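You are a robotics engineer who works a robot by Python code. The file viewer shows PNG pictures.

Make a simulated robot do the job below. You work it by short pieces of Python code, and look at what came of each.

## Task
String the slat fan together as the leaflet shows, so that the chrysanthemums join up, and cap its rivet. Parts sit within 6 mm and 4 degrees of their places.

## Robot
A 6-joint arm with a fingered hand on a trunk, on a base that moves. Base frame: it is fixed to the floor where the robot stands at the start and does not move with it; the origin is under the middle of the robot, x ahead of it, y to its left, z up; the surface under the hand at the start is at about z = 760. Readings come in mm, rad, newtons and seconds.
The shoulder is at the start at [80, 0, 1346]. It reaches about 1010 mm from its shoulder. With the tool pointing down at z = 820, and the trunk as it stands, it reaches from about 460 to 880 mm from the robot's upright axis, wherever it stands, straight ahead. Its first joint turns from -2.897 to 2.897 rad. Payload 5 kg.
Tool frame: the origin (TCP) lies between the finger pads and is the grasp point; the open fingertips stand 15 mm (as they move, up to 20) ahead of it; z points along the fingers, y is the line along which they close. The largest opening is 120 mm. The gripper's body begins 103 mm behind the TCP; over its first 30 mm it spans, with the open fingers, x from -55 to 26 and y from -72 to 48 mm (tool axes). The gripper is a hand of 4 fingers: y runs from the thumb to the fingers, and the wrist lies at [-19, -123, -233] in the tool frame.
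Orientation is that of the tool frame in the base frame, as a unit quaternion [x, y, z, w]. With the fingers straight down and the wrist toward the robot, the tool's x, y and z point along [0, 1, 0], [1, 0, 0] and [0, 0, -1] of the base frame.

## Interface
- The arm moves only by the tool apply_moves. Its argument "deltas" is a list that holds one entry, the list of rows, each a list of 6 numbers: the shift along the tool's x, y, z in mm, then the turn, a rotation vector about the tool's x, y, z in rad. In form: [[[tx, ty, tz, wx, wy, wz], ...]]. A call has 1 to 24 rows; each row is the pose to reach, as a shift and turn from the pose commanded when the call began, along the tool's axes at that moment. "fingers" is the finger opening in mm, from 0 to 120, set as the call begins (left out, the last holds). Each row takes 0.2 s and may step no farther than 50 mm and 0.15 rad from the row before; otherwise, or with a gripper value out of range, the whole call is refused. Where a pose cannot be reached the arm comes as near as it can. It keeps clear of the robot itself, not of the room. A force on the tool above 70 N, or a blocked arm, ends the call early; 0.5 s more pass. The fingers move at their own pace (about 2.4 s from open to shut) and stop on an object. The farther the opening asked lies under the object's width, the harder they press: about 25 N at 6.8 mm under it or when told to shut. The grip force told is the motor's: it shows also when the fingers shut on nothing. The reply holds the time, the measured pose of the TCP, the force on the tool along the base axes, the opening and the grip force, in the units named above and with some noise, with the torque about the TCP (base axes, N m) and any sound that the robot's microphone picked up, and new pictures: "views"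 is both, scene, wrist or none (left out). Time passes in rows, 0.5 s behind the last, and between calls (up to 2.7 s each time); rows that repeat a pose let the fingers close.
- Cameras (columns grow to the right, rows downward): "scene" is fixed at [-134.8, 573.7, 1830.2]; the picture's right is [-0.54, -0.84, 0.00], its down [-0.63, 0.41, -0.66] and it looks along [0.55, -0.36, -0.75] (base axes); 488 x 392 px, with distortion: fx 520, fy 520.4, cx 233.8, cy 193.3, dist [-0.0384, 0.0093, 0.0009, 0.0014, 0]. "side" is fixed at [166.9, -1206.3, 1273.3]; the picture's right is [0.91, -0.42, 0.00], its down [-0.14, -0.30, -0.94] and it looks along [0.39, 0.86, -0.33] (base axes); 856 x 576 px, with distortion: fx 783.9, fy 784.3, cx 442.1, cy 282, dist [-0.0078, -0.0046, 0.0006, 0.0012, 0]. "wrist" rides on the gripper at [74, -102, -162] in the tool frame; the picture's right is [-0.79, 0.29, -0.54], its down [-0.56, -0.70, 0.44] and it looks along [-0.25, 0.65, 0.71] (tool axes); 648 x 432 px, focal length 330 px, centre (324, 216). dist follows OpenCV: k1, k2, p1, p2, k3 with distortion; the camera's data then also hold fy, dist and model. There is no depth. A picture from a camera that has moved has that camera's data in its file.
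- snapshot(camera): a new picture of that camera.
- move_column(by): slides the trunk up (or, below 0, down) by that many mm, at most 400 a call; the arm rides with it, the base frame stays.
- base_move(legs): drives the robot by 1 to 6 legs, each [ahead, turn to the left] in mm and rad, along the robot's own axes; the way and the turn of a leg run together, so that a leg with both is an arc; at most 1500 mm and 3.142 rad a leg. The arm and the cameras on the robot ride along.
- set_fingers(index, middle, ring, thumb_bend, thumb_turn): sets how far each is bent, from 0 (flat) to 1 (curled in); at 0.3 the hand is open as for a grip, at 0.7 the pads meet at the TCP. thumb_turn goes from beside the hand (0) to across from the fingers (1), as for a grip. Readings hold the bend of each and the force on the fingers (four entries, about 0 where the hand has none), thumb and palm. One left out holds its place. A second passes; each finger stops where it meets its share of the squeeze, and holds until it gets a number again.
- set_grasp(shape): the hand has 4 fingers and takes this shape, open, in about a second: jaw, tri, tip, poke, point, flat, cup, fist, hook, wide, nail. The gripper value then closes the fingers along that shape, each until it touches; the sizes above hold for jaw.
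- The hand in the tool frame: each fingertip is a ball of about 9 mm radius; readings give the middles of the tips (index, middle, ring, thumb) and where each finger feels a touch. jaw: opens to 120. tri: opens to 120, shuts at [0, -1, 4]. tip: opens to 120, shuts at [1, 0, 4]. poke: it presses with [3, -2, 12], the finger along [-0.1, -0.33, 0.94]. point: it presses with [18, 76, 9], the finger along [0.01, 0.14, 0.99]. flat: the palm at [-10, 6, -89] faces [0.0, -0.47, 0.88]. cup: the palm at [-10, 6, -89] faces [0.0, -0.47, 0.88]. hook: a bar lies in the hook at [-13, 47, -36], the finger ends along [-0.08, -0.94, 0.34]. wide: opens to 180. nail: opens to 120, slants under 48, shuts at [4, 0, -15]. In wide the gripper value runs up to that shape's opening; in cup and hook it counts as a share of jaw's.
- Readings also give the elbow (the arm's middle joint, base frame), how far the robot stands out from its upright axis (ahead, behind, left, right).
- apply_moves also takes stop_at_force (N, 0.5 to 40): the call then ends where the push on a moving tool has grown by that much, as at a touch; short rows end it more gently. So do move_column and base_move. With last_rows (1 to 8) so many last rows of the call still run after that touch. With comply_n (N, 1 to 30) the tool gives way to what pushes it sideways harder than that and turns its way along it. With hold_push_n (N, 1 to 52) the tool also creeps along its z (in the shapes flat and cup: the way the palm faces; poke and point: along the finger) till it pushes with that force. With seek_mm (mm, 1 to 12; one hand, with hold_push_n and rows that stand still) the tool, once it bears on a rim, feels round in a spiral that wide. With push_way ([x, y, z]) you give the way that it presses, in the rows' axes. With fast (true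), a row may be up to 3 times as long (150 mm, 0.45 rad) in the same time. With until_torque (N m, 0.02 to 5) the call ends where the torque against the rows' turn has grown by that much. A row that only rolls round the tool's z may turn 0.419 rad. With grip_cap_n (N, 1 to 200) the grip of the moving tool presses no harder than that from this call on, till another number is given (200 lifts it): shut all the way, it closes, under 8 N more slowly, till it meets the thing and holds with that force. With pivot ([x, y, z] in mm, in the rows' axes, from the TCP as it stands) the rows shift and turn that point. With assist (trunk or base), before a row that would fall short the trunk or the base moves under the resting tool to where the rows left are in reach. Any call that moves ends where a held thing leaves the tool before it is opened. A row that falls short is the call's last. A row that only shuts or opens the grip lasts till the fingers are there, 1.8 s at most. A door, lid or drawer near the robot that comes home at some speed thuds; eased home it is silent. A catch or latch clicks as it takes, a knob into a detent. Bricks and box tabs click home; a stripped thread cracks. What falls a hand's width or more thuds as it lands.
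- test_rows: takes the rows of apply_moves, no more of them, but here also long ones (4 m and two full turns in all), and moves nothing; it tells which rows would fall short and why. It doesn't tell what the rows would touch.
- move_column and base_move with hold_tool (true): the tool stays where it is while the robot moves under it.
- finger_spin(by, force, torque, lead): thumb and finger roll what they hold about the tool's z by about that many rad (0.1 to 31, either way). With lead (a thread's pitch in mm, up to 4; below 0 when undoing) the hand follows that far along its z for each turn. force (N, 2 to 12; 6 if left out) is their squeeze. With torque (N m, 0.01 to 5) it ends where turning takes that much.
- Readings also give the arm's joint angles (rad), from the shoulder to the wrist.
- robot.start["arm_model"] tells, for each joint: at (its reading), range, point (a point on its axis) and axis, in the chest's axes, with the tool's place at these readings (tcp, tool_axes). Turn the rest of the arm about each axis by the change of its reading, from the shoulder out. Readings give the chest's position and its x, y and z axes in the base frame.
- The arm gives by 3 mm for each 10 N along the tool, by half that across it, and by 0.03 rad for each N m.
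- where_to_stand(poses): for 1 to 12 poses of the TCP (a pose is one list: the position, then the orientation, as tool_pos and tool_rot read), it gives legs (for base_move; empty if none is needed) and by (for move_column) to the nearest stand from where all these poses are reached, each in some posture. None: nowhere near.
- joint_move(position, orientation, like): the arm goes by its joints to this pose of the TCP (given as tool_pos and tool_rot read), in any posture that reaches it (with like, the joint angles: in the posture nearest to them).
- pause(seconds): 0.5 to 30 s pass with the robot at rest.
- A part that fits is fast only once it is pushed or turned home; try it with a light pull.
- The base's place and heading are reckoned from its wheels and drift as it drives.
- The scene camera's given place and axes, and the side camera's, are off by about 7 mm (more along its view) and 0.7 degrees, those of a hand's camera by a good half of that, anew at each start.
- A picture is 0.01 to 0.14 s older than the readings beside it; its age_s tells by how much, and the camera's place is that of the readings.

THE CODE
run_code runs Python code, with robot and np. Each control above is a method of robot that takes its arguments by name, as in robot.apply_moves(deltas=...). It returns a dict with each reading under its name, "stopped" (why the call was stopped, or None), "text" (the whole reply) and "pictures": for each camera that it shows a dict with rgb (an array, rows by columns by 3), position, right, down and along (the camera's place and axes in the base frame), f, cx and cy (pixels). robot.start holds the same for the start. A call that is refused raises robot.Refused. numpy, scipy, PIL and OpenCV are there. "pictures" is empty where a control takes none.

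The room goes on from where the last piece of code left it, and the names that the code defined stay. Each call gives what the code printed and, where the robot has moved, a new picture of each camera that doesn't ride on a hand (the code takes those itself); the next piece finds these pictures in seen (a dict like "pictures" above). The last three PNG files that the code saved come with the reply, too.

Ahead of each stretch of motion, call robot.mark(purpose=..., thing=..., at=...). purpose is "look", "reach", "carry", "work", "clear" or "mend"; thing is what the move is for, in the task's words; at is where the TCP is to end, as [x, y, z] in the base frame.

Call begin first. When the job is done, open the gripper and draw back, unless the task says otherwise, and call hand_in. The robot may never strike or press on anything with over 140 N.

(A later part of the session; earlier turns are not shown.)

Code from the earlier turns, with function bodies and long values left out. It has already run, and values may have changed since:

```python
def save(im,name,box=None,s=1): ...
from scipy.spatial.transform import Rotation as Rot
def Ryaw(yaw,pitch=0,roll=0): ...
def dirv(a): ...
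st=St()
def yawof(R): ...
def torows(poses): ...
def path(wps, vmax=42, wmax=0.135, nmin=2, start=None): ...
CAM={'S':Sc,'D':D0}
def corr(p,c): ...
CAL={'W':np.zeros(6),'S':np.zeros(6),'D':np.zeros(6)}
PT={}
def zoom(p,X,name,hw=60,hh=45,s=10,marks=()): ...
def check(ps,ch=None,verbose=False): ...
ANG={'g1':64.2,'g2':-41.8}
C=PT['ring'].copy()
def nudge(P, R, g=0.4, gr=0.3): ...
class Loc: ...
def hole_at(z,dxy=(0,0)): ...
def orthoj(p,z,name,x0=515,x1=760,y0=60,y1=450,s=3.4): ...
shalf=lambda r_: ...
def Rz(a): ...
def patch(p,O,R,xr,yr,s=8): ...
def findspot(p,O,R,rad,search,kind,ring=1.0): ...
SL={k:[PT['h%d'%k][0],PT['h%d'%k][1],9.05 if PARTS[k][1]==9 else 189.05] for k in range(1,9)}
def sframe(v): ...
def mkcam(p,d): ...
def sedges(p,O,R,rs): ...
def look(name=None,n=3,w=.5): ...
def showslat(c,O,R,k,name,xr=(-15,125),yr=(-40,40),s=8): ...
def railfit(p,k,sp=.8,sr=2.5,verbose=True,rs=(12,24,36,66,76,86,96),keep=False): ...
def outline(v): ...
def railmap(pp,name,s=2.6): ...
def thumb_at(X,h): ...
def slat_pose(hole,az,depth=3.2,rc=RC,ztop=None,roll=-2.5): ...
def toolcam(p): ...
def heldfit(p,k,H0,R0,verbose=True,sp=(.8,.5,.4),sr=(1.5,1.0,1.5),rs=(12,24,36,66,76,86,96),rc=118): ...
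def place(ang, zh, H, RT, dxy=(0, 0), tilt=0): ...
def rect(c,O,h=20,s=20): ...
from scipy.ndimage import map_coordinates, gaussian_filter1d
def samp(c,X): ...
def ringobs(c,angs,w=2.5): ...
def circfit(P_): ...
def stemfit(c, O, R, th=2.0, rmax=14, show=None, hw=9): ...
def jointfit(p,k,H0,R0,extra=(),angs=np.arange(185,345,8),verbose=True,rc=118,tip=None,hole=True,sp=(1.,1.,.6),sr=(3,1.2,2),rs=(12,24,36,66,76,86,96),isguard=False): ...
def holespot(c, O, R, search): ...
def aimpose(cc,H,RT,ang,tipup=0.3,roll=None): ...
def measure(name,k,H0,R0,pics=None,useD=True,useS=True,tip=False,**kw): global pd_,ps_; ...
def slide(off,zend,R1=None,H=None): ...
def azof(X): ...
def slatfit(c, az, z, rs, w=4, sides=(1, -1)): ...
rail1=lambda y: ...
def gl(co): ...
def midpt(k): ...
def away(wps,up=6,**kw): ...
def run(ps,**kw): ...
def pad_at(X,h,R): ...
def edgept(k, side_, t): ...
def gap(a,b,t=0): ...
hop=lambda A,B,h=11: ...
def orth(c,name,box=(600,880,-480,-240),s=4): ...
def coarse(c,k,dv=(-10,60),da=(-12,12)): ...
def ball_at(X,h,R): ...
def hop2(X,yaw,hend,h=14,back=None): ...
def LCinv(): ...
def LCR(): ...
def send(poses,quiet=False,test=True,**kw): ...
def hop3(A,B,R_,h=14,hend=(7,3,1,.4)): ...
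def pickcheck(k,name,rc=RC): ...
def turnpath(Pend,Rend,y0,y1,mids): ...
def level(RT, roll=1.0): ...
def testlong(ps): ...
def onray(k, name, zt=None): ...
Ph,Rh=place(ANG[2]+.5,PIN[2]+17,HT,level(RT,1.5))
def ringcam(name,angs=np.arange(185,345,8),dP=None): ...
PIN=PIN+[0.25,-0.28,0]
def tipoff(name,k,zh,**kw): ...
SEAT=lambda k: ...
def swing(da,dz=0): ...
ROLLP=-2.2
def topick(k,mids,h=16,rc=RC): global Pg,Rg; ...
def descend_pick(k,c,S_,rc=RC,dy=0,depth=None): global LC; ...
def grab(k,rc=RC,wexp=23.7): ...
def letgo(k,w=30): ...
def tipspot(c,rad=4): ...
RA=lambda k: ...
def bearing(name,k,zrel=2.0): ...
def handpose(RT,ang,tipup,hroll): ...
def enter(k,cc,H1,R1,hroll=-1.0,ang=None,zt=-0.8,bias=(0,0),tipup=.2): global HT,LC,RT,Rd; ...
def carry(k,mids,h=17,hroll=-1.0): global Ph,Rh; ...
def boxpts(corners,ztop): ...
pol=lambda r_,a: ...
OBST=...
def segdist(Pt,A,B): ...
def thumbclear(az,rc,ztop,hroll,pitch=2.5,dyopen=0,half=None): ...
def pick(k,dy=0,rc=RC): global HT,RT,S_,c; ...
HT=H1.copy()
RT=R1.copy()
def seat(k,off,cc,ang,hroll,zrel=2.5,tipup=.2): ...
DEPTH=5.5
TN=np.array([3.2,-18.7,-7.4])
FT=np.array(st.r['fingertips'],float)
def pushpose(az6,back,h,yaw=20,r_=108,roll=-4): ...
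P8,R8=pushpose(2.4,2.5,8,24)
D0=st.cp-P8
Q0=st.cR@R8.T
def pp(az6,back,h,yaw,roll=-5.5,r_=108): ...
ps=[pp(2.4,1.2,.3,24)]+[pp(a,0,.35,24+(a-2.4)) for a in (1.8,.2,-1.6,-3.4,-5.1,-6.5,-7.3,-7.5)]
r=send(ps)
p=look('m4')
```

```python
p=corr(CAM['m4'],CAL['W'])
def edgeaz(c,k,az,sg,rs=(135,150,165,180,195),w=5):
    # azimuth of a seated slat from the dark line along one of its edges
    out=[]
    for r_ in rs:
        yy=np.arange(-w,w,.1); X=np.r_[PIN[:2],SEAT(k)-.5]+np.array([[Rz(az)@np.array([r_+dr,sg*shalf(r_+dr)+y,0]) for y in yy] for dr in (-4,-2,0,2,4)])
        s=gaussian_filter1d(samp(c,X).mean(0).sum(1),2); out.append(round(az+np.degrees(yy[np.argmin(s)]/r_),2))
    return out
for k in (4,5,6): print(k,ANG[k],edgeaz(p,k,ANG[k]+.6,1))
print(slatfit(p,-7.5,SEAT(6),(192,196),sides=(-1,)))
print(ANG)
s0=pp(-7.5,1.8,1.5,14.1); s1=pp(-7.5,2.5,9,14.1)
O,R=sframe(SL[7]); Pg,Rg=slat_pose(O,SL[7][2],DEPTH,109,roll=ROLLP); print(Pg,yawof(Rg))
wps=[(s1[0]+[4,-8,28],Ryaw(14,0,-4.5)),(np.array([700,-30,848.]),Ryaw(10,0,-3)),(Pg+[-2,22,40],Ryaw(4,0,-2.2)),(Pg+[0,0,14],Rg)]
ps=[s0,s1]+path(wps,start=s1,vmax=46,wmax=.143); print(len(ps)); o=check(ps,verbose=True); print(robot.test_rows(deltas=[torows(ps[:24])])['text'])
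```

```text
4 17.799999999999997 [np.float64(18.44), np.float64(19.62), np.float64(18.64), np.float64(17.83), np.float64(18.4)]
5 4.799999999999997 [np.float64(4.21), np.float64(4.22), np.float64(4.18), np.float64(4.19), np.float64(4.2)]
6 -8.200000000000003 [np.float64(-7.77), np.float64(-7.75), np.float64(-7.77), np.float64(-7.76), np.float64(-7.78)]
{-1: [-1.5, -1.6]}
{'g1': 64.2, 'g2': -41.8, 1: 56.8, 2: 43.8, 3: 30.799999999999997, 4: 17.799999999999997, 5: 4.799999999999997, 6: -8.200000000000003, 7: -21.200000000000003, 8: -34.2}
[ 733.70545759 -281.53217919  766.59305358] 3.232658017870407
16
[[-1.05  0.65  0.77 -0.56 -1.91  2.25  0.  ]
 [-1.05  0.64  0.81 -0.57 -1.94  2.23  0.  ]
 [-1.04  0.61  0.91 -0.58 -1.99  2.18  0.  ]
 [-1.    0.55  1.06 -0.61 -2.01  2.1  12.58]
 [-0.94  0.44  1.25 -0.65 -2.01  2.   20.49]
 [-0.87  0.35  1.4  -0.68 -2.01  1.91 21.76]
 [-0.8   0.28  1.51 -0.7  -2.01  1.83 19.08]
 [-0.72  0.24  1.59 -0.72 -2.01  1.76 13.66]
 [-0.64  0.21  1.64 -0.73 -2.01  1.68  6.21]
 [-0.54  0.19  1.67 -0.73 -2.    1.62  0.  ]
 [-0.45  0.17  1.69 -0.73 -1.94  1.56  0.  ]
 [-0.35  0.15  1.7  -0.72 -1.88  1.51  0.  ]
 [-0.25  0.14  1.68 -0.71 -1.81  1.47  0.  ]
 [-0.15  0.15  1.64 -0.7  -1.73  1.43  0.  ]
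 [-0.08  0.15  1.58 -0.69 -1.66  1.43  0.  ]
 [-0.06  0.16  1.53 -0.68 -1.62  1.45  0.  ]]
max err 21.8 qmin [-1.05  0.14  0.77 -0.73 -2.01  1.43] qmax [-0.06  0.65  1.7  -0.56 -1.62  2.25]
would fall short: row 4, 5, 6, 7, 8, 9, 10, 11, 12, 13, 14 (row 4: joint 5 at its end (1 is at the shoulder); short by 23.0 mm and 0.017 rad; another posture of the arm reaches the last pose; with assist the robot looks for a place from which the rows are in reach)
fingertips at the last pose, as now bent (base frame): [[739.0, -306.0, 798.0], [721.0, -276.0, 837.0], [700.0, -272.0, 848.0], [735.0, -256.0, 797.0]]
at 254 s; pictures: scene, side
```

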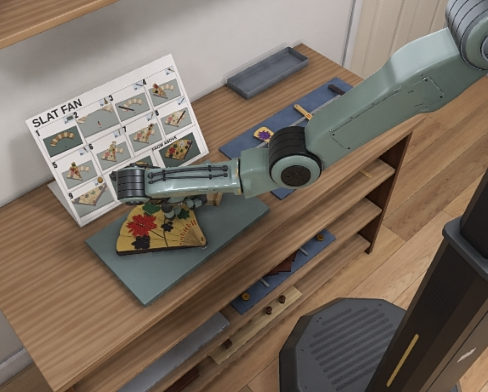

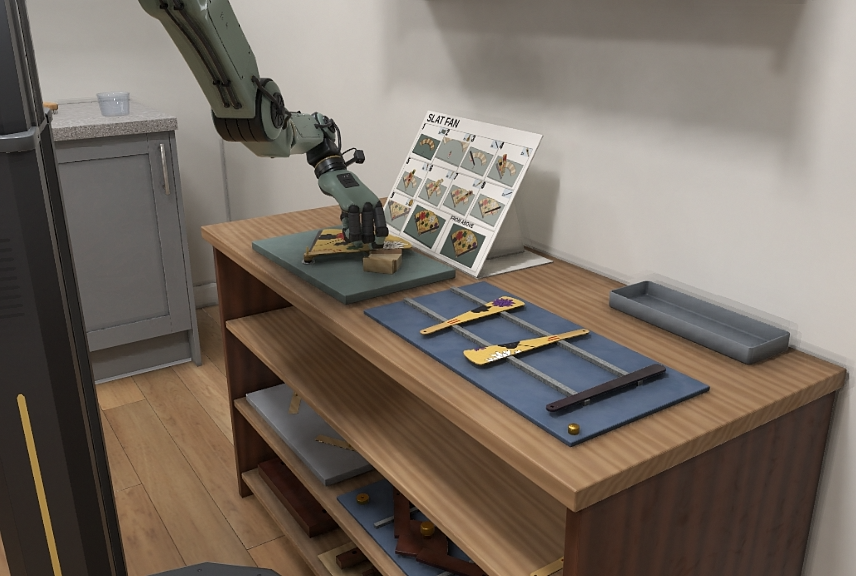

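```python
for yw,ro,pi in ((14,-12,0),(14,-10,6),(14,-10,-6),(30,-8,0),(40,-6,0),(14,-16,0)):
    wps=[(s1[0]+[4,-10,22],Ryaw(14+(yw-14)*.35,pi*.4,-5.5+(ro+5.5)*.5)),(np.array([675,110,832.]),Ryaw(yw,pi,ro)),(np.array([705,-70,830.]),Ryaw(yw*.8,pi*.7,ro*.75)),(Pg+[-2,22,38],Ryaw(4,0,-2.2)),(Pg+[0,0,14],Rg)]
    ps=[s0,s1]+path(wps,start=s1,vmax=46,wmax=.143); print(yw,ro,pi,len(ps),end=' '); o=check(ps)
```

```text
14 -12 0 16 max err 17.7 qmin [-1.05  0.14  0.77 -0.82 -2.01  1.43] qmax [-0.06  0.65  1.65 -0.56 -1.62  2.25]
14 -10 6 16 max err 8.5 qmin [-1.06  0.12  0.77 -0.81 -2.01  1.43] qmax [-0.06  0.65  1.69 -0.56 -1.62  2.25]
14 -10 -6 16 max err 27.3 qmin [-1.05  0.15  0.77 -0.79 -2.01  1.43] qmax [-0.06  0.65  1.64 -0.56 -1.62  2.25]
30 -8 0 16 max err 0.0 qmin [-1.05  0.09  0.77 -0.79 -1.99  1.42] qmax [-0.06  0.65  1.73 -0.56 -1.62  2.25]
40 -6 0 17 max err 0.0 qmin [-1.06  0.05  0.77 -0.77 -1.97  1.34] qmax [-0.06  0.65  1.79 -0.56 -1.62  2.25]
14 -16 0 16 max err 19.7 qmin [-1.06  0.14  0.77 -0.87 -2.01  1.43] qmax [-0.06  0.65  1.64 -0.56 -1.62  2.25]
at 254 s; pictures: none, as the robot has not moved
```

```python
yw,ro,pi=30,-5.5,6
wps=[(s1[0]+[4,-10,22],Ryaw(20,2,-5.5)),(np.array([675,110,832.]),Ryaw(yw,pi,ro)),(np.array([705,-70,830.]),Ryaw(yw*.8,pi*.7,ro*.75)),(Pg+[-2,22,38],Ryaw(4,0,-2.2)),(Pg+[0,0,14],Rg)]
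ps=[s0,s1]+path(wps,start=s1,vmax=46,wmax=.143); o=check(ps); print(len(ps))
assert o[:,6].max()<.1 and o[:,4].min()>-1.975
robot.mark(purpose='reach',thing='slat 7',at=Pg.tolist())
r=run(ps)
p=look('s7a'); save(p['rgb'],'w.png',None,2); print(coarse(p,7,dv=(-12,12),da=(-6,6)),SL[7])
```

```text
max err 0.0 qmin [-1.06  0.06  0.77 -0.77 -1.97  1.42] qmax [-0.06  0.65  1.78 -0.56 -1.62  2.25]
16
t 258.0 pos [732.3, -281.3, 782.4] yaw 3.33 z-axis [ 0.0051 -0.0379 -0.9993] F [-0.6, 0.1, 1.2] w 30.4 gf 0.0 ff [0.0, 0.2, 0.0, 0.0, 0.1, 0.0] stop None chestz 1404.6 q [-0.061, 0.152, 0.0, 1.541, -0.682, -1.62, 1.442]
    joints allow a turn about the tool's z of: [0.873, -3.84]
slat 7 shift -0.1 turn 0.0 score 0.60
[np.float64(841.5213601625328), np.float64(-275.40491571837384), np.float64(183.2326580178704)] [np.float64(841.5370897951369), np.float64(-275.5036708633443), np.float64(183.2326580178704)]
at 258 s; pictures: scene, side, w.png
```

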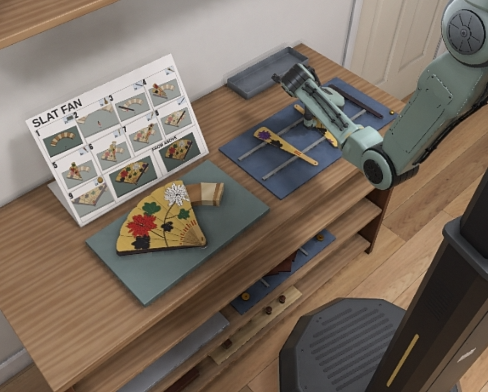

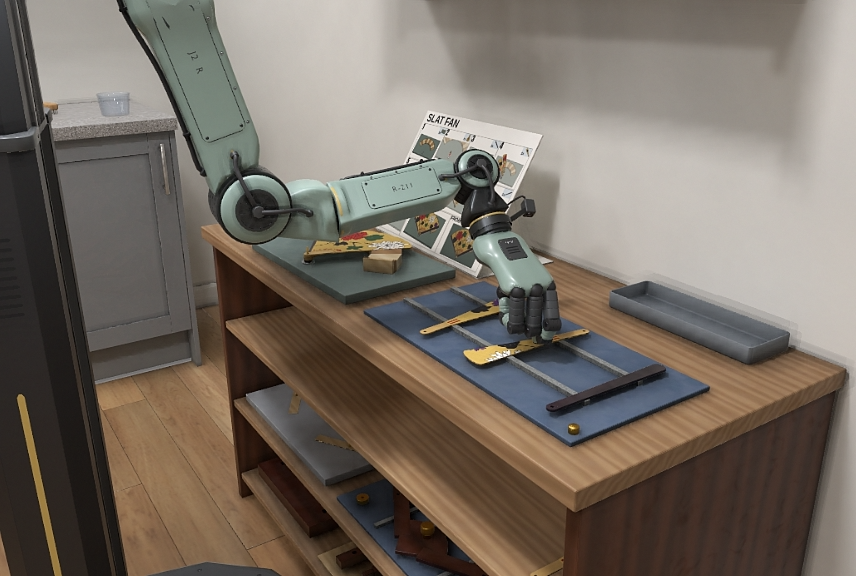

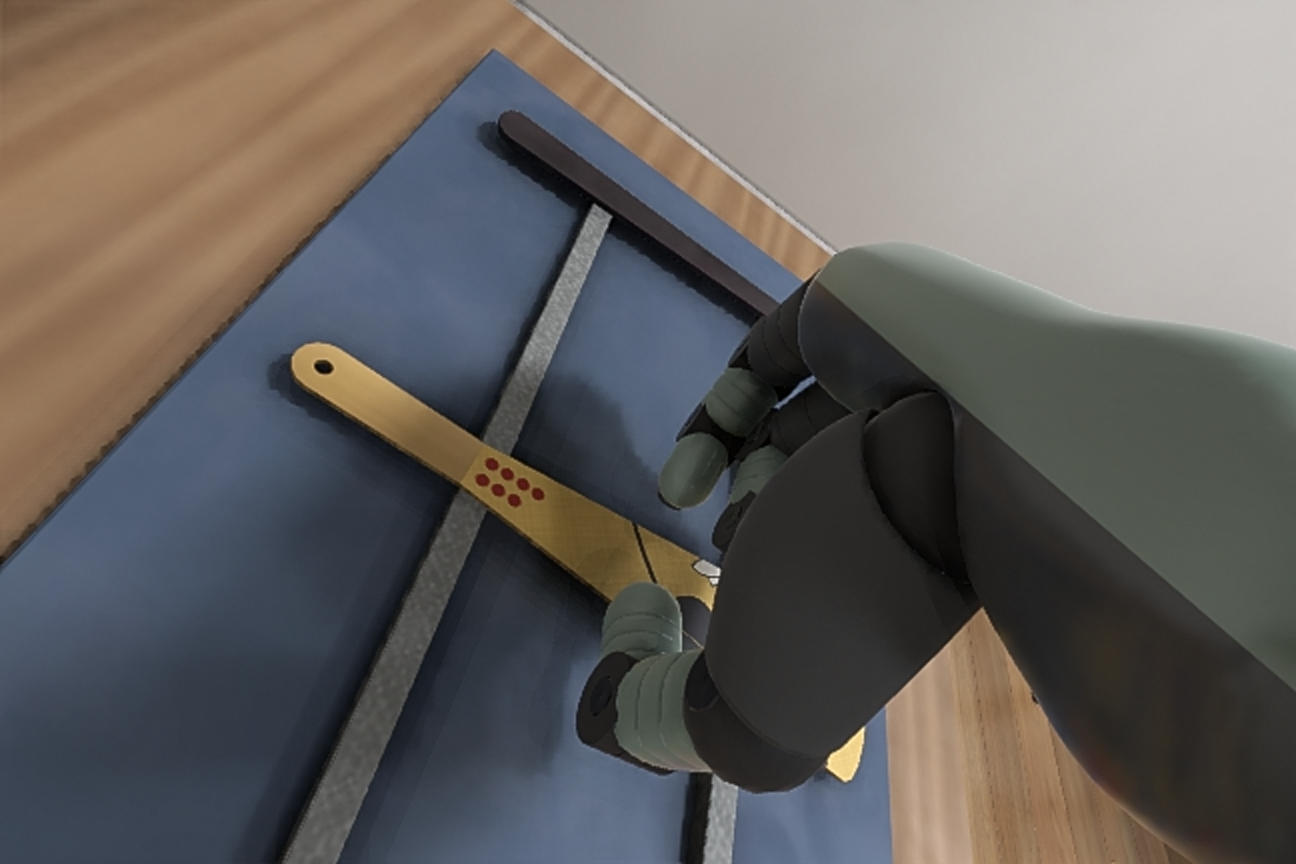

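```python
c,S_=railfit(CAM['s7a'],7,keep=True)
for rc in (104,109,113,118):
    for hr in (-1,2): print(rc,hr,thumbclear(ANG[7]+1,rc,SEAT(7)+3,hr), thumbclear(ANG[8]+1,rc,SEAT(8)+3,hr))
rr=np.arange(-8,210,.5); hw=np.array([shalf(x) for x in rr]); print('COM',(rr*hw).sum()/hw.sum())
zoom(seen['scene'],C+100*dirv(10),'z.png',70,55,9)
print({k:np.array(v).shape for k,v in OBST.items()})
```

```text
railfit d [ 0.16 -0.27 -1.22  0.73  1.37  0.34] sd [0.54 0.6  0.38] cost 11.6 obs {7: 8} edges 8 slat [ 841.41 -275.24  183.15] [-0.13  0.26 -0.08] P-cmd [-1.  -0.1  0.6] [ 0.03 -0.01  0.11]
104 -1 {'stop': np.float64(3.0), 's9': np.float64(6.9), 's8': np.float64(9.8)} {'stop': np.float64(10.1), 's9': np.float64(14.6), 's8': np.float64(17.0)}
104 2 {'stop': np.float64(4.7), 's9': np.float64(9.0), 's8': np.float64(11.6)} {'stop': np.float64(10.8), 's9': np.float64(15.2), 's8': np.float64(17.5)}
109 -1 {'stop': np.float64(-0.8), 's9': np.float64(3.9), 's8': np.float64(6.4)} {'stop': np.float64(5.5), 's9': np.float64(10.2), 's8': np.float64(12.6)}
109 2 {'stop': np.float64(1.4), 's9': np.float64(6.3), 's8': np.float64(8.4)} {'stop': np.float64(6.3), 's9': np.float64(10.9), 's8': np.float64(13.1)}
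113 -1 {'stop': np.float64(-2.6), 's9': np.float64(2.3), 's8': np.float64(4.3)} {'stop': np.float64(1.9), 's9': np.float64(6.8), 's8': np.float64(9.3)}
113 2 {'stop': np.float64(-0.0), 's9': np.float64(4.8), 's8': np.float64(6.4)} {'stop': np.float64(3.0), 's9': np.float64(7.7), 's8': np.float64(9.9)}
118 -1 {'stop': np.float64(-2.5), 's9': np.float64(1.0), 's8': np.float64(2.2)} {'stop': np.float64(-2.1), 's9': np.float64(3.1), 's8': np.float64(5.6)}
118 2 {'stop': np.float64(0.1), 's9': np.float64(3.5), 's8': np.float64(3.8)} {'stop': np.float64(-0.6), 's9': np.float64(4.2), 's8': np.float64(6.4)}
COM 126.29564510553074
z.png box (105, 166) s 9
{'stop': (615, 3), 's9': (615, 3), 's8': (615, 3)}
at 258 s; pictures: z.png
```

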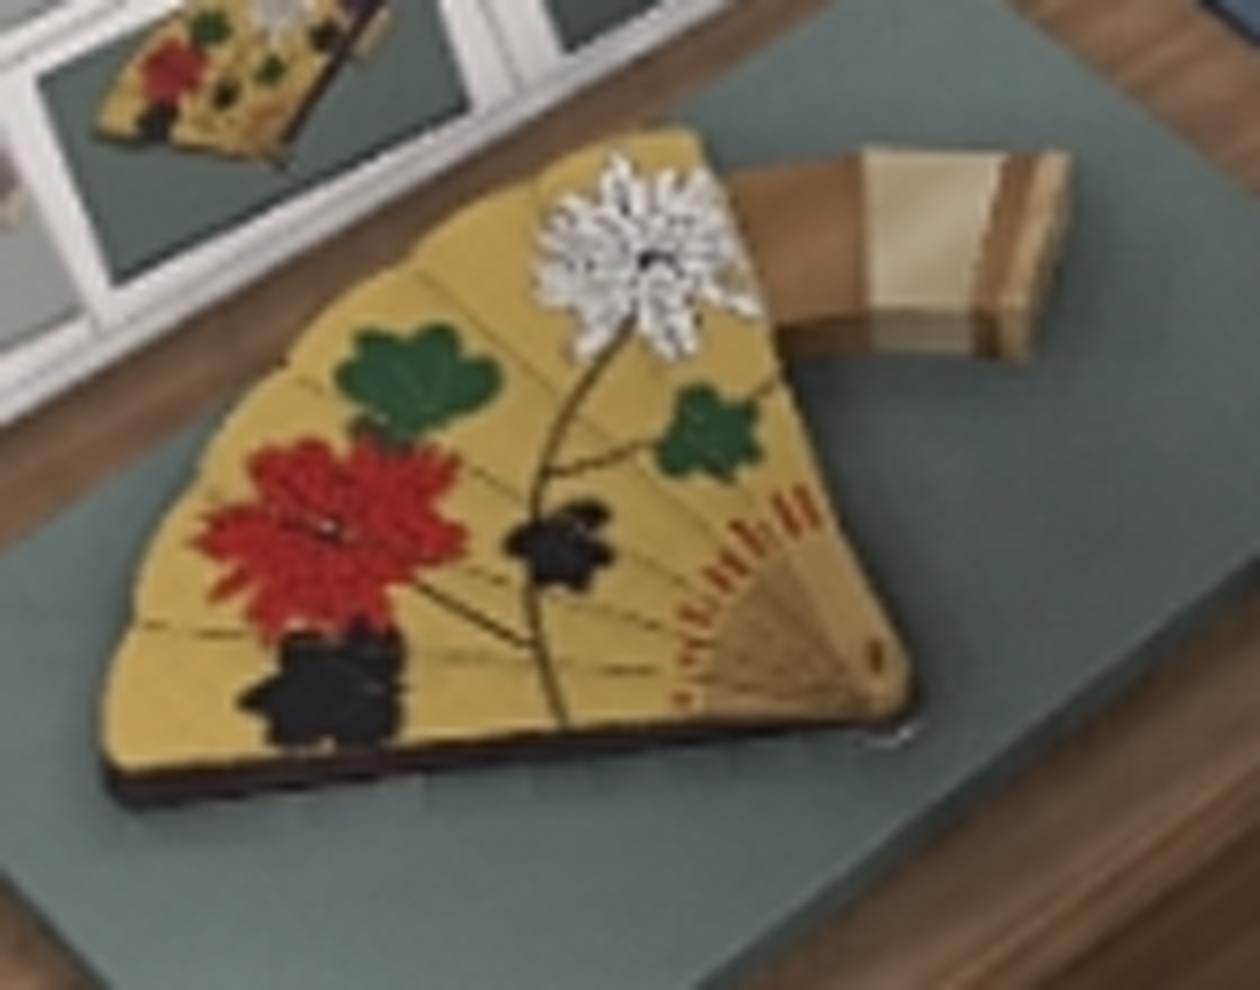

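```python
ok=pick(7,0,110); print(ok)
```

```text
t 259.2 pos [732.5, -280.6, 767.9] yaw 2.99 z-axis [ 0.005  -0.0399 -0.9992] F [-0.2, -0.1, -0.2] w 30.4 gf 0.0 ff [0.1, 0.0, 0.0, 0.0, 0.0, 0.1] stop None chestz 1404.6 q [-0.066, 0.155, 0.0, 1.491, -0.686, -1.592, 1.482]
    joints allow a turn about the tool's z of: [1.571, -4.189]
railfit d [ 0.82 -0.14 -0.96  0.61  0.01 -1.33] sd [0.5  0.51 0.33] cost 9.7 obs {7: 8} edges 6 slat [ 841.05 -275.17  183.23] [-0.35  0.08  0.07] P-cmd [0.5 0.1 0.5] [-0.04 -0.11 -0.18]
slat top at grip in tool [ -2.18   0.64 -11.36] [2.7, 25.2, -15.0] [3.0, -25.0, -15.3]
t 260.3 pos [733.2, -281.2, 768.4] yaw 2.87 z-axis [ 0.005  -0.0399 -0.9992] F [-0.5, 0.1, 1.6] w 23.2 gf 5.1 ff [4.2, 0.1, 0.0, 0.0, 4.3, 0.1] stop None chestz 1404.6 q [-0.066, 0.154, 0.0, 1.492, -0.686, -1.592, 1.482]
    mean force: [0.02, 0.0, 0.69]
    touch: [[2.2, 14.9, -9.2], -, -, [4.0, -14.3, -10.1]]
    joints allow a turn about the tool's z of: [1.571, -4.189]
t 261.7 pos [733.5, -280.9, 796.5] yaw 2.87 z-axis [ 0.005  -0.0399 -0.9992] F [0.0, -0.5, 0.0] w 22.1 gf 5.1 ff [5.5, 0.0, 0.0, 0.0, 5.6, 0.1] stop None chestz 1404.5 q [-0.065, 0.155, 0.0, 1.571, -0.688, -1.653, 1.429]
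    touch: [[0.9, 14.1, -9.3], -, -, [4.2, -14.9, -8.4]]
    joints allow a turn about the tool's z of: [0.698, -3.491]
heldfit [0.63 0.03 0.43 1.26 1.28 2.  ] cost 22.9 n 8 11 hole [107.87  -4.45 -12.44] px [163.75 174.11]
True
at 262 s; pictures: scene, side, w.png
```

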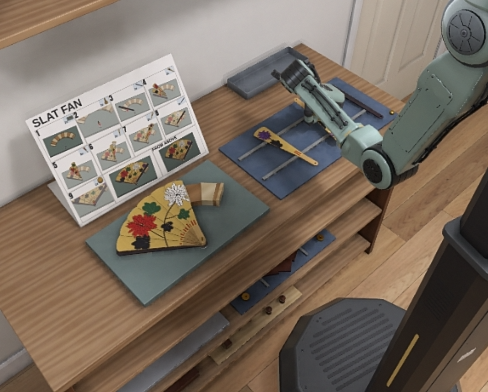

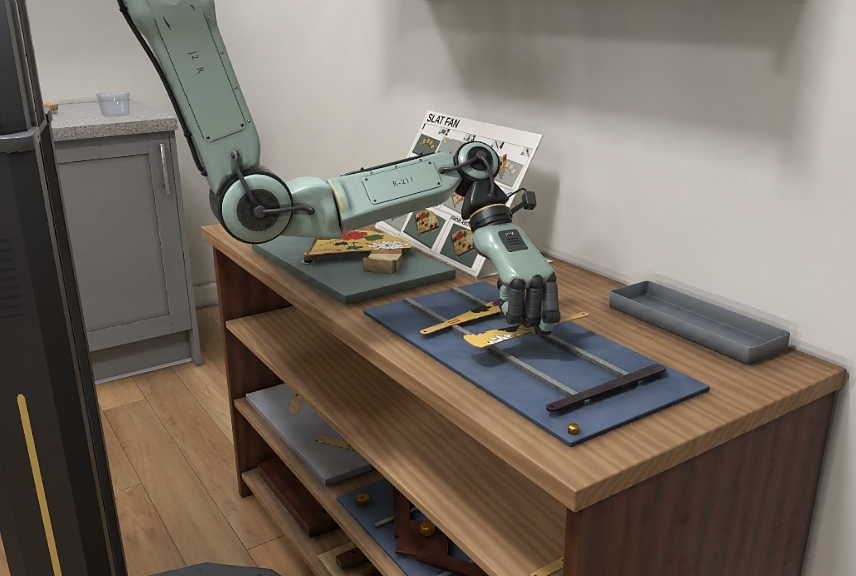

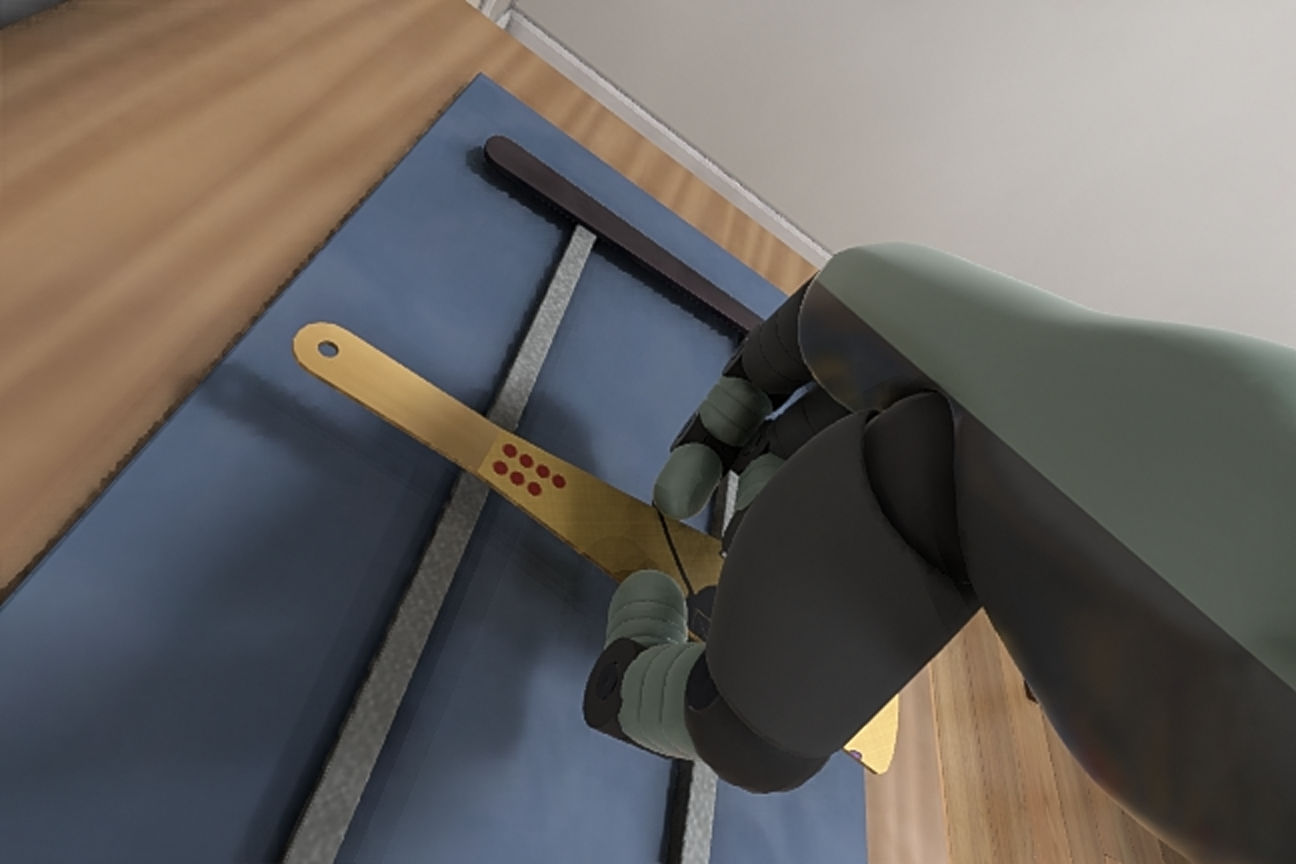

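```python
ps=carry(7,lambda P_,y_:[(722,-215,828,48,0,-2),(680,10,846,108,0,-1),(P_[0]+8,P_[1]-55,P_[2]+18,y_-16,0,1)],hroll=1.5)
print(Ph.round(1),yawof(Rh)); print(robot.test_rows(deltas=[torows(ps[:24])])['text'][:200])
o=check(ps); assert o[:,6].max()<.1
r=run(ps)
cc,H1,R1=measure('s7e',7,HT,RT,tip=True,angs=RA(7),rc=110,rs=(12,24,36,66,76,86),useS=False)
```

```text
rows 21
max err 0.0 qmin [-0.67 -0.15  1.6  -0.68 -1.63 -0.6 ] qmax [-0.06  0.14  2.07  0.31 -1.26  1.37]
[641.9 199.9 822.2] 157.91518144120204
every row is in reach
fingertips at the last pose, as now bent (base frame): [[646.0, 221.0, 836.0], [651.0, 194.0, 886.0], [669.0, 184.0, 896.0], [631.0, 182.0, 840.0]]
max err 0.0 qmin [-0.67 -0.15  1.6  -0.68 -1.63 -0.6 ] qmax [-0.06  0.14  2.07  0.31 -1.26  1.37]
t 266.4 pos [642.7, 200.2, 822.9] yaw 157.78 z-axis [ 0.0237 -0.0454 -0.9987] F [0.7, 0.0, -0.2] w 22.1 gf 5.2 ff [6.4, 0.1, 0.0, 0.0, 6.9, 0.0] stop None chestz 1404.6 q [-0.674, 0.103, 0.0, 1.744, 0.304, -1.311, -0.592]
    touch: [[0.7, 15.0, -8.3], -, -, [4.3, -15.5, -7.9]]
    joints allow a turn about the tool's z of: [2.269, -1.745]
joint [-0.09 -0.23  0.28 -1.21  0.31  0.06 -0.72 -0.27  0.87 -0.25  3.28  0.43] cost 8.0 n 8 2 19
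  hole in tool [107.93  -4.81 -13.3 ] hole-PIN [ 0.28  0.27 18.9 ] az -20.13 pitch(tip up) 0.47 roll(left up) -1.83 P-cmd [0.41 0.34 0.99] extra res []
   side [ -0.33   1.34   1.1   95.96 -10.09] 2.8
   scene [ -1.11   6.79   4.38 190.35 -35.19] 5.6
joint [-0.09 -0.35  0.52 -1.29 -0.02 -0.11 -0.94  0.76 -1.14 -0.84  0.64 -0.27] cost 14.1 n 8 2 19
  hole in tool [107.95  -4.59 -12.91] hole-PIN [ 0.14  1.56 16.21] az -20.34 pitch(tip up) 0.95 roll(left up) -1.89 P-cmd [ 0.19  1.37 -1.02] extra res [[0.16, -0.19]]
at 266 s; pictures: scene, side, z.png
```

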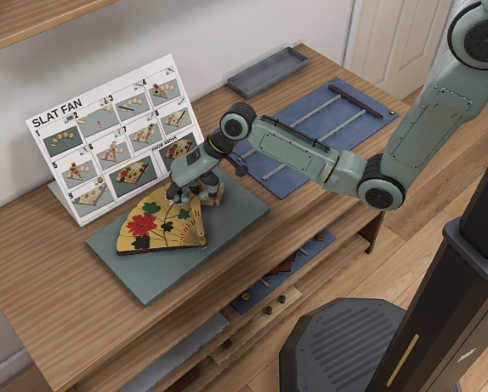

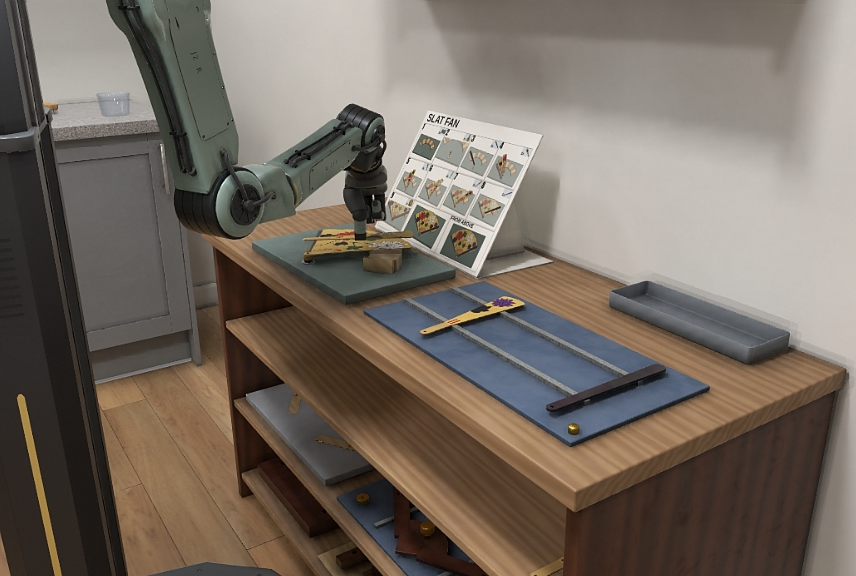

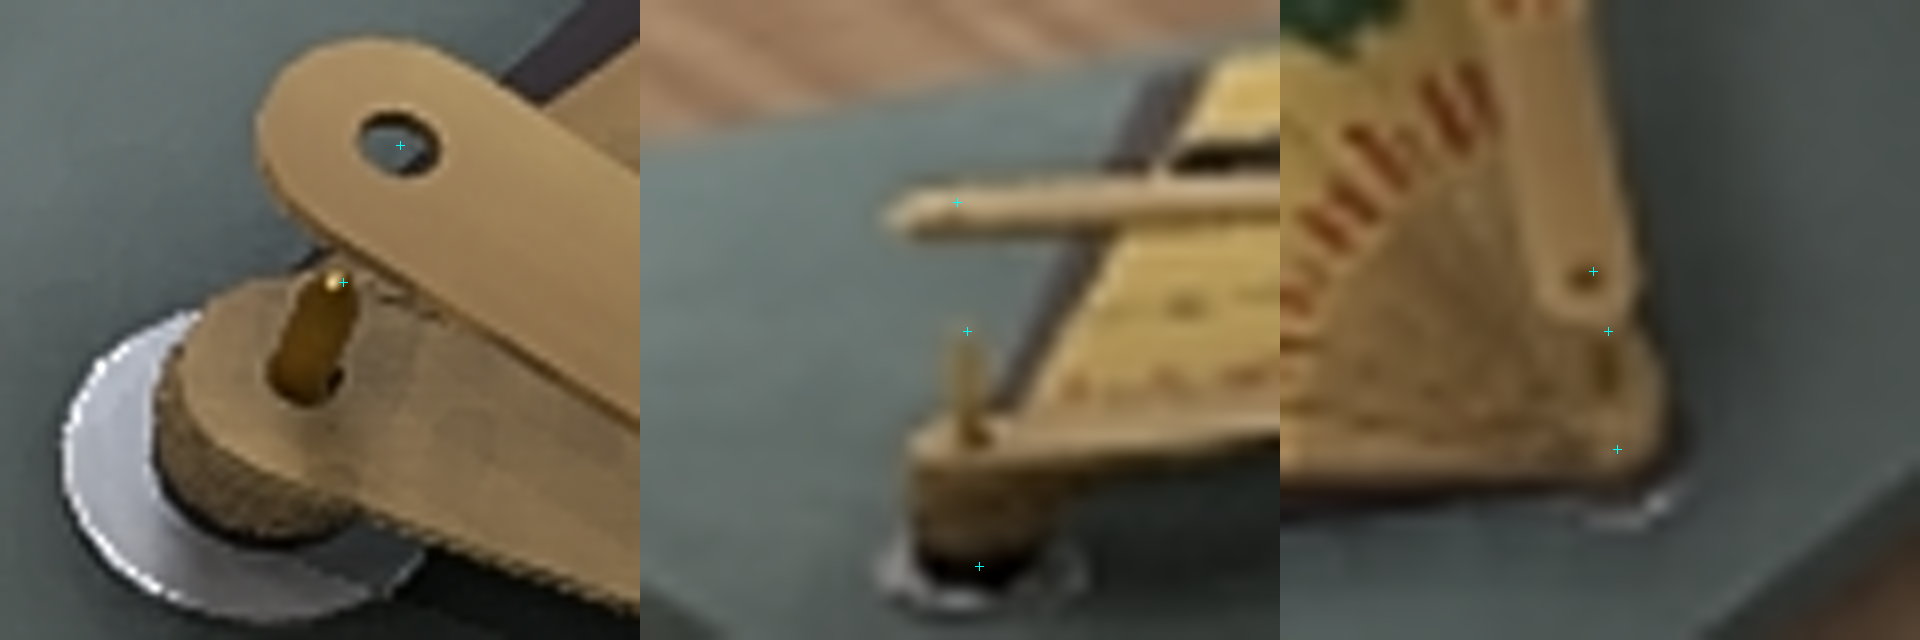

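```python
r=enter(7,cc,H1,R1,hroll=1.5,bias=-.55*dirv(ANG[7])[:2],zt=-.5,ang=ANG[7]+1.0)
p=look('s7f'); off=tipoff('s7f',7,-.5,angs=RA(7),rc=110,rs=(12,24,36,66,76,86))
zoom(p,PIN,'z.png',32,26,22)
```

```text
t 268.0 pos [640.8, 197.6, 805.6] yaw 157.75 z-axis [ 0.0154 -0.0254 -0.9996] F [-0.4, -0.1, -0.1] w 21.9 gf 4.6 ff [9.0, 0.1, 0.0, 0.0, 7.4, 0.0] stop None chestz 1404.6 q [-0.66, 0.093, 0.0, 1.7, 0.335, -1.257, -0.616]
    touch: [[1.4, 12.8, -9.2], -, -, [3.1, -16.5, -8.3]]
    joints allow a turn about the tool's z of: [2.443, -2.618]
no tip 135.0
joint [-0.51 -0.66  0.33  0.62  1.3  -1.89 -0.14  0.01  0.04 -0.01  0.11  0.03] cost 13.8 n 8 5 18
  hole in tool [108.41  -1.64 -15.76] hole-PIN [0.   2.69 3.86] az -22.27 pitch(tip up) -1.20 roll(left up) -0.54 P-cmd [-0.17 -0.28  1.03] extra res []
off [ 0.26  5.67 -0.5 ] grip az -23.74 z 815.1
z.png box (132, 149) s 22
at 268 s; pictures: scene, side, z.png
```

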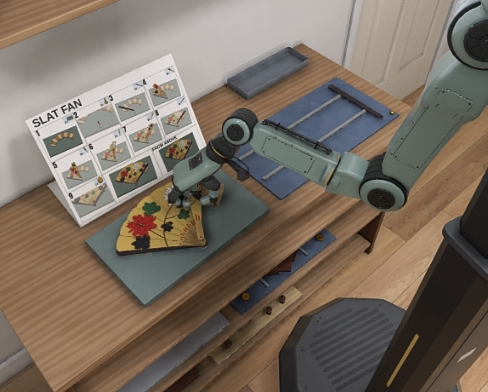

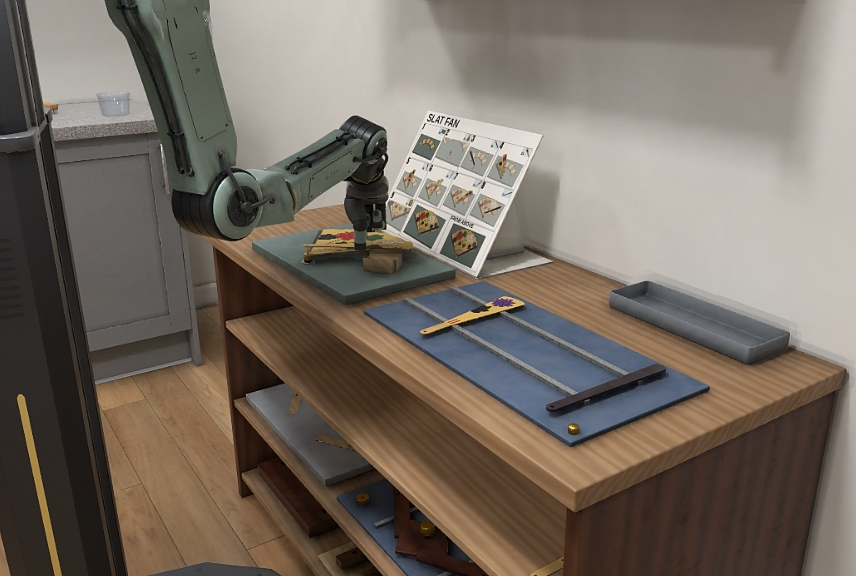

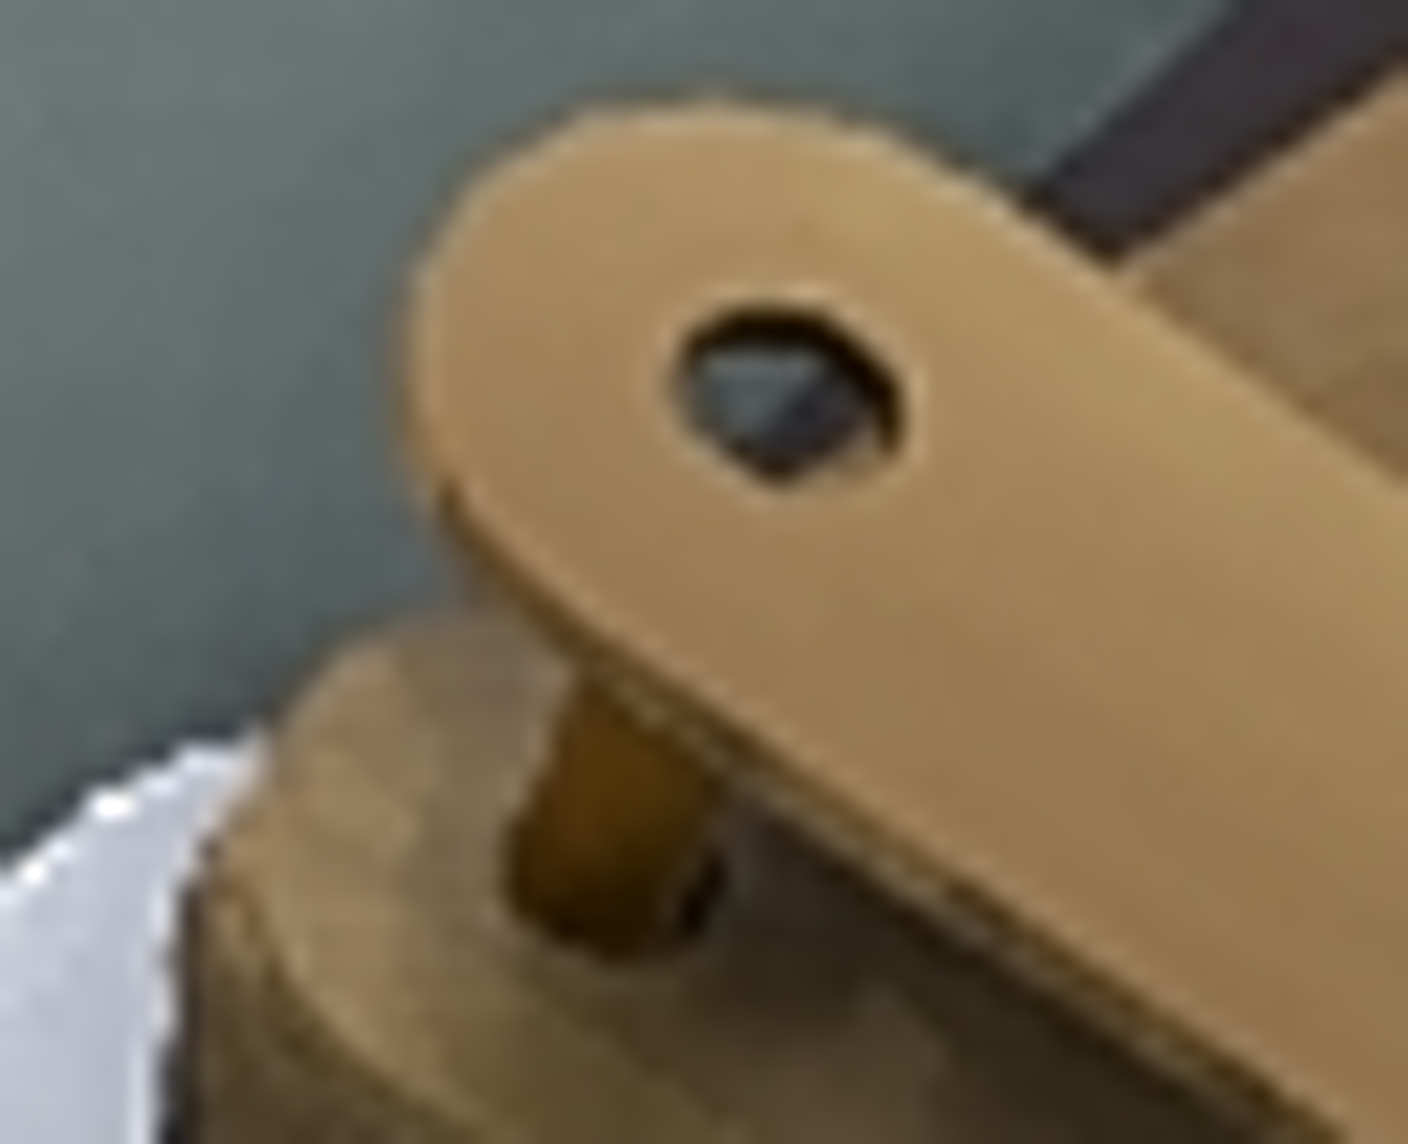

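```python
Hc=np.array([108.41,-1.64,-15.76]); 
cc0,H0_,R0_=jointfit(CAM['s7f'],7,HT,RT,angs=RA(7),rc=110,rs=(12,24,36,66,76,86))
cc,H1,R1=measure('s7g',7,H0_,R0_,tip=False,angs=RA(7),rc=110,rs=(12,24,36,66,76,86),useS=False)
```

```text
joint [-0.5  -0.51  0.03  0.87  1.57 -1.76 -0.14  0.01  0.04 -0.01  0.11  0.03] cost 7.5 n 8 5 18
  hole in tool [108.38  -1.76 -15.99] hole-PIN [-0.02  2.58  4.1 ] az -22.14 pitch(tip up) -1.48 roll(left up) -0.30 P-cmd [-0.17 -0.28  1.03] extra res []
joint [-0.   -0.01  0.01 -0.2   0.02  0.01 -0.14  0.01  0.04 -0.01  0.11  0.03] cost 5.3 n 8 4 18
  hole in tool [108.38  -1.79 -16.05] hole-PIN [-0.03  2.55  4.15] az -22.12 pitch(tip up) -1.50 roll(left up) -0.50 P-cmd [-0.17 -0.28  1.03] extra res []
   side [-5.0000e-02  8.8000e-01  1.2700e+00  1.0056e+02 -9.8500e+00] 6.5
   scene [-2.8000e-01  8.1700e+00  5.5200e+00  3.1678e+02 -7.9610e+01] 5.9
joint [ 0.   -0.07  0.14 -0.24 -0.2  -0.11 -0.21  0.74 -1.41 -0.08 -0.66 -0.48] cost 7.6 n 8 4 18
  hole in tool [108.39  -1.62 -15.75] hole-PIN [-0.04  3.48  2.32] az -22.27 pitch(tip up) -1.24 roll(left up) -0.53 P-cmd [-0.25  0.44 -0.43] extra res [[-0.03, -0.12]]
at 268 s; pictures: z.png
```

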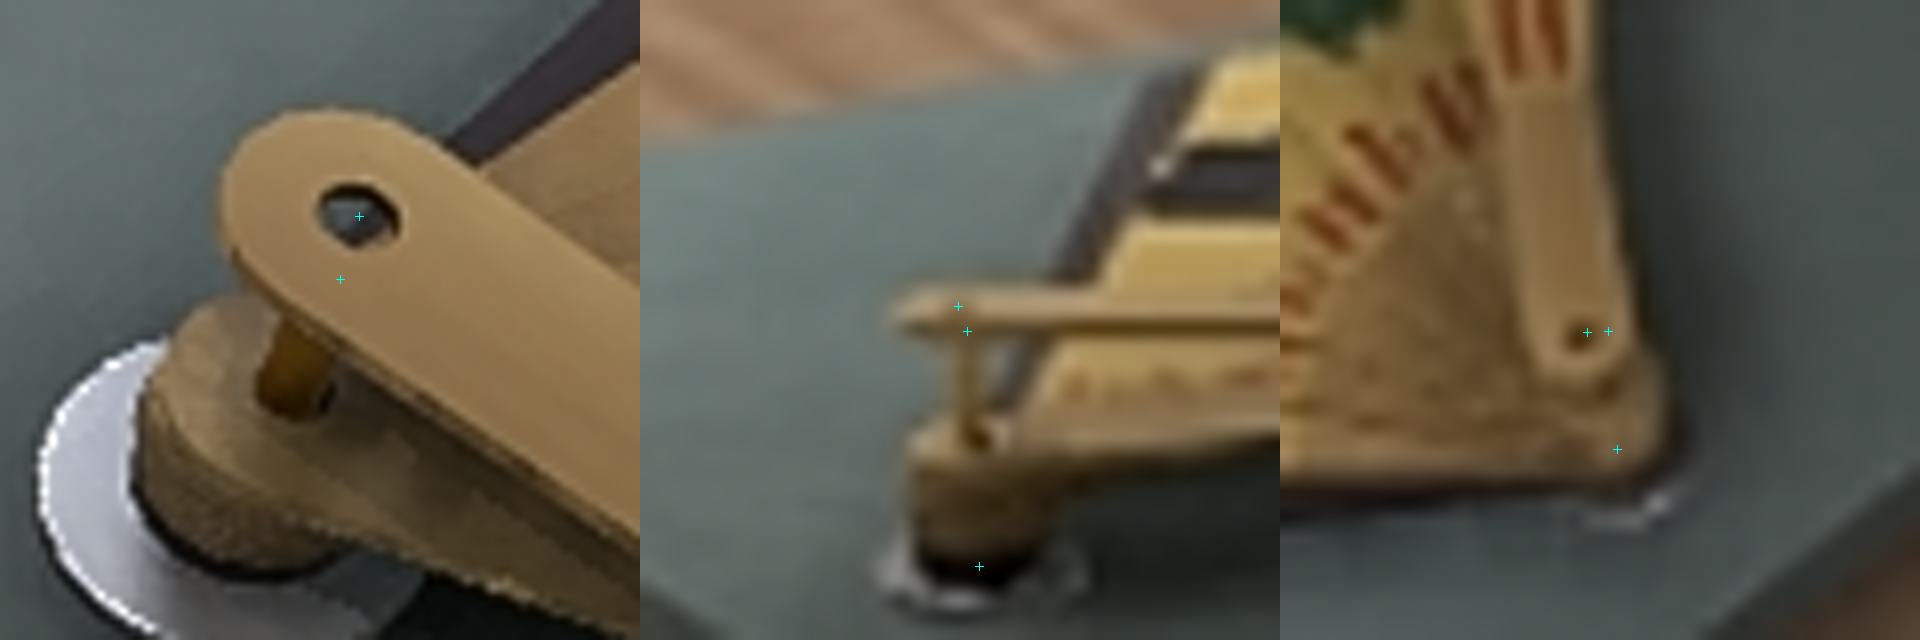

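```python
HT=H1.copy(); RT=R1.copy(); nudge(cc['P'],cc['RR'],.5,.3); LC=Loc(cc['P'],cc['RR']); Rd=handpose(RT,ANG[7]+1.0,-.2,1.5)
b=-.3*dirv(ANG[7])[:2]; T1=hole_at(PIN[2]+3.2,b)
half=((st.cp+T1[0])/2+[0,0,.3],Rot.from_matrix([st.cR,T1[1]]).mean().as_matrix())
ps=[half,T1,hole_at(PIN[2]+2.2,b),hole_at(PIN[2]+.5,b),hole_at(PIN[2]-.4,b)]
print([(q[0]-st.cp).round(1).tolist() for q in ps],yawof(T1[1])-yawof(st.cR))
r=send(ps)
p=look('s7h'); off=tipoff('s7h',7,-.5,angs=RA(7),rc=110,rs=(12,24,36,66,76,86))
zoom(p,PIN,'z.png',32,26,22)
```

```text
[[0.7, 0.1, 1.7], [1.3, 0.2, 2.9], [1.3, 0.2, 1.9], [1.3, 0.2, 0.2], [1.3, 0.2, -0.7]] 2.094486070271387
t 269.3 pos [644.1, 199.2, 802.6] yaw 160.34 z-axis [ 0.0293 -0.0416 -0.9987] F [0.5, 0.2, -0.1] w 21.9 gf 5.2 ff [7.8, 0.0, 0.1, 0.0, 8.6, 0.1] stop None chestz 1404.6 q [-0.663, 0.103, 0.0, 1.686, 0.337, -1.269, -0.663]
    touch: [[2.2, 12.5, -9.2], -, -, [4.9, -15.3, -8.3]]
    joints allow a turn about the tool's z of: [2.618, -2.443]
joint [ 0.03  0.37 -0.47  0.44 -0.7   0.34 -0.64 -0.01  0.68  0.63  3.54  0.2 ] cost 12.0 n 8 5 18
  hole in tool [108.43  -1.88 -13.94] hole-PIN [-0.06 -1.3  -0.9 ] az -19.48 pitch(tip up) 0.29 roll(left up) -0.75 P-cmd [ 0.36 -0.24  0.69] extra res []
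off [ 0.2 -1.6 -0.5] grip az -19.48 z 813.4
z.png box (135, 138) s 22
at 269 s; pictures: scene, side, z.png
```

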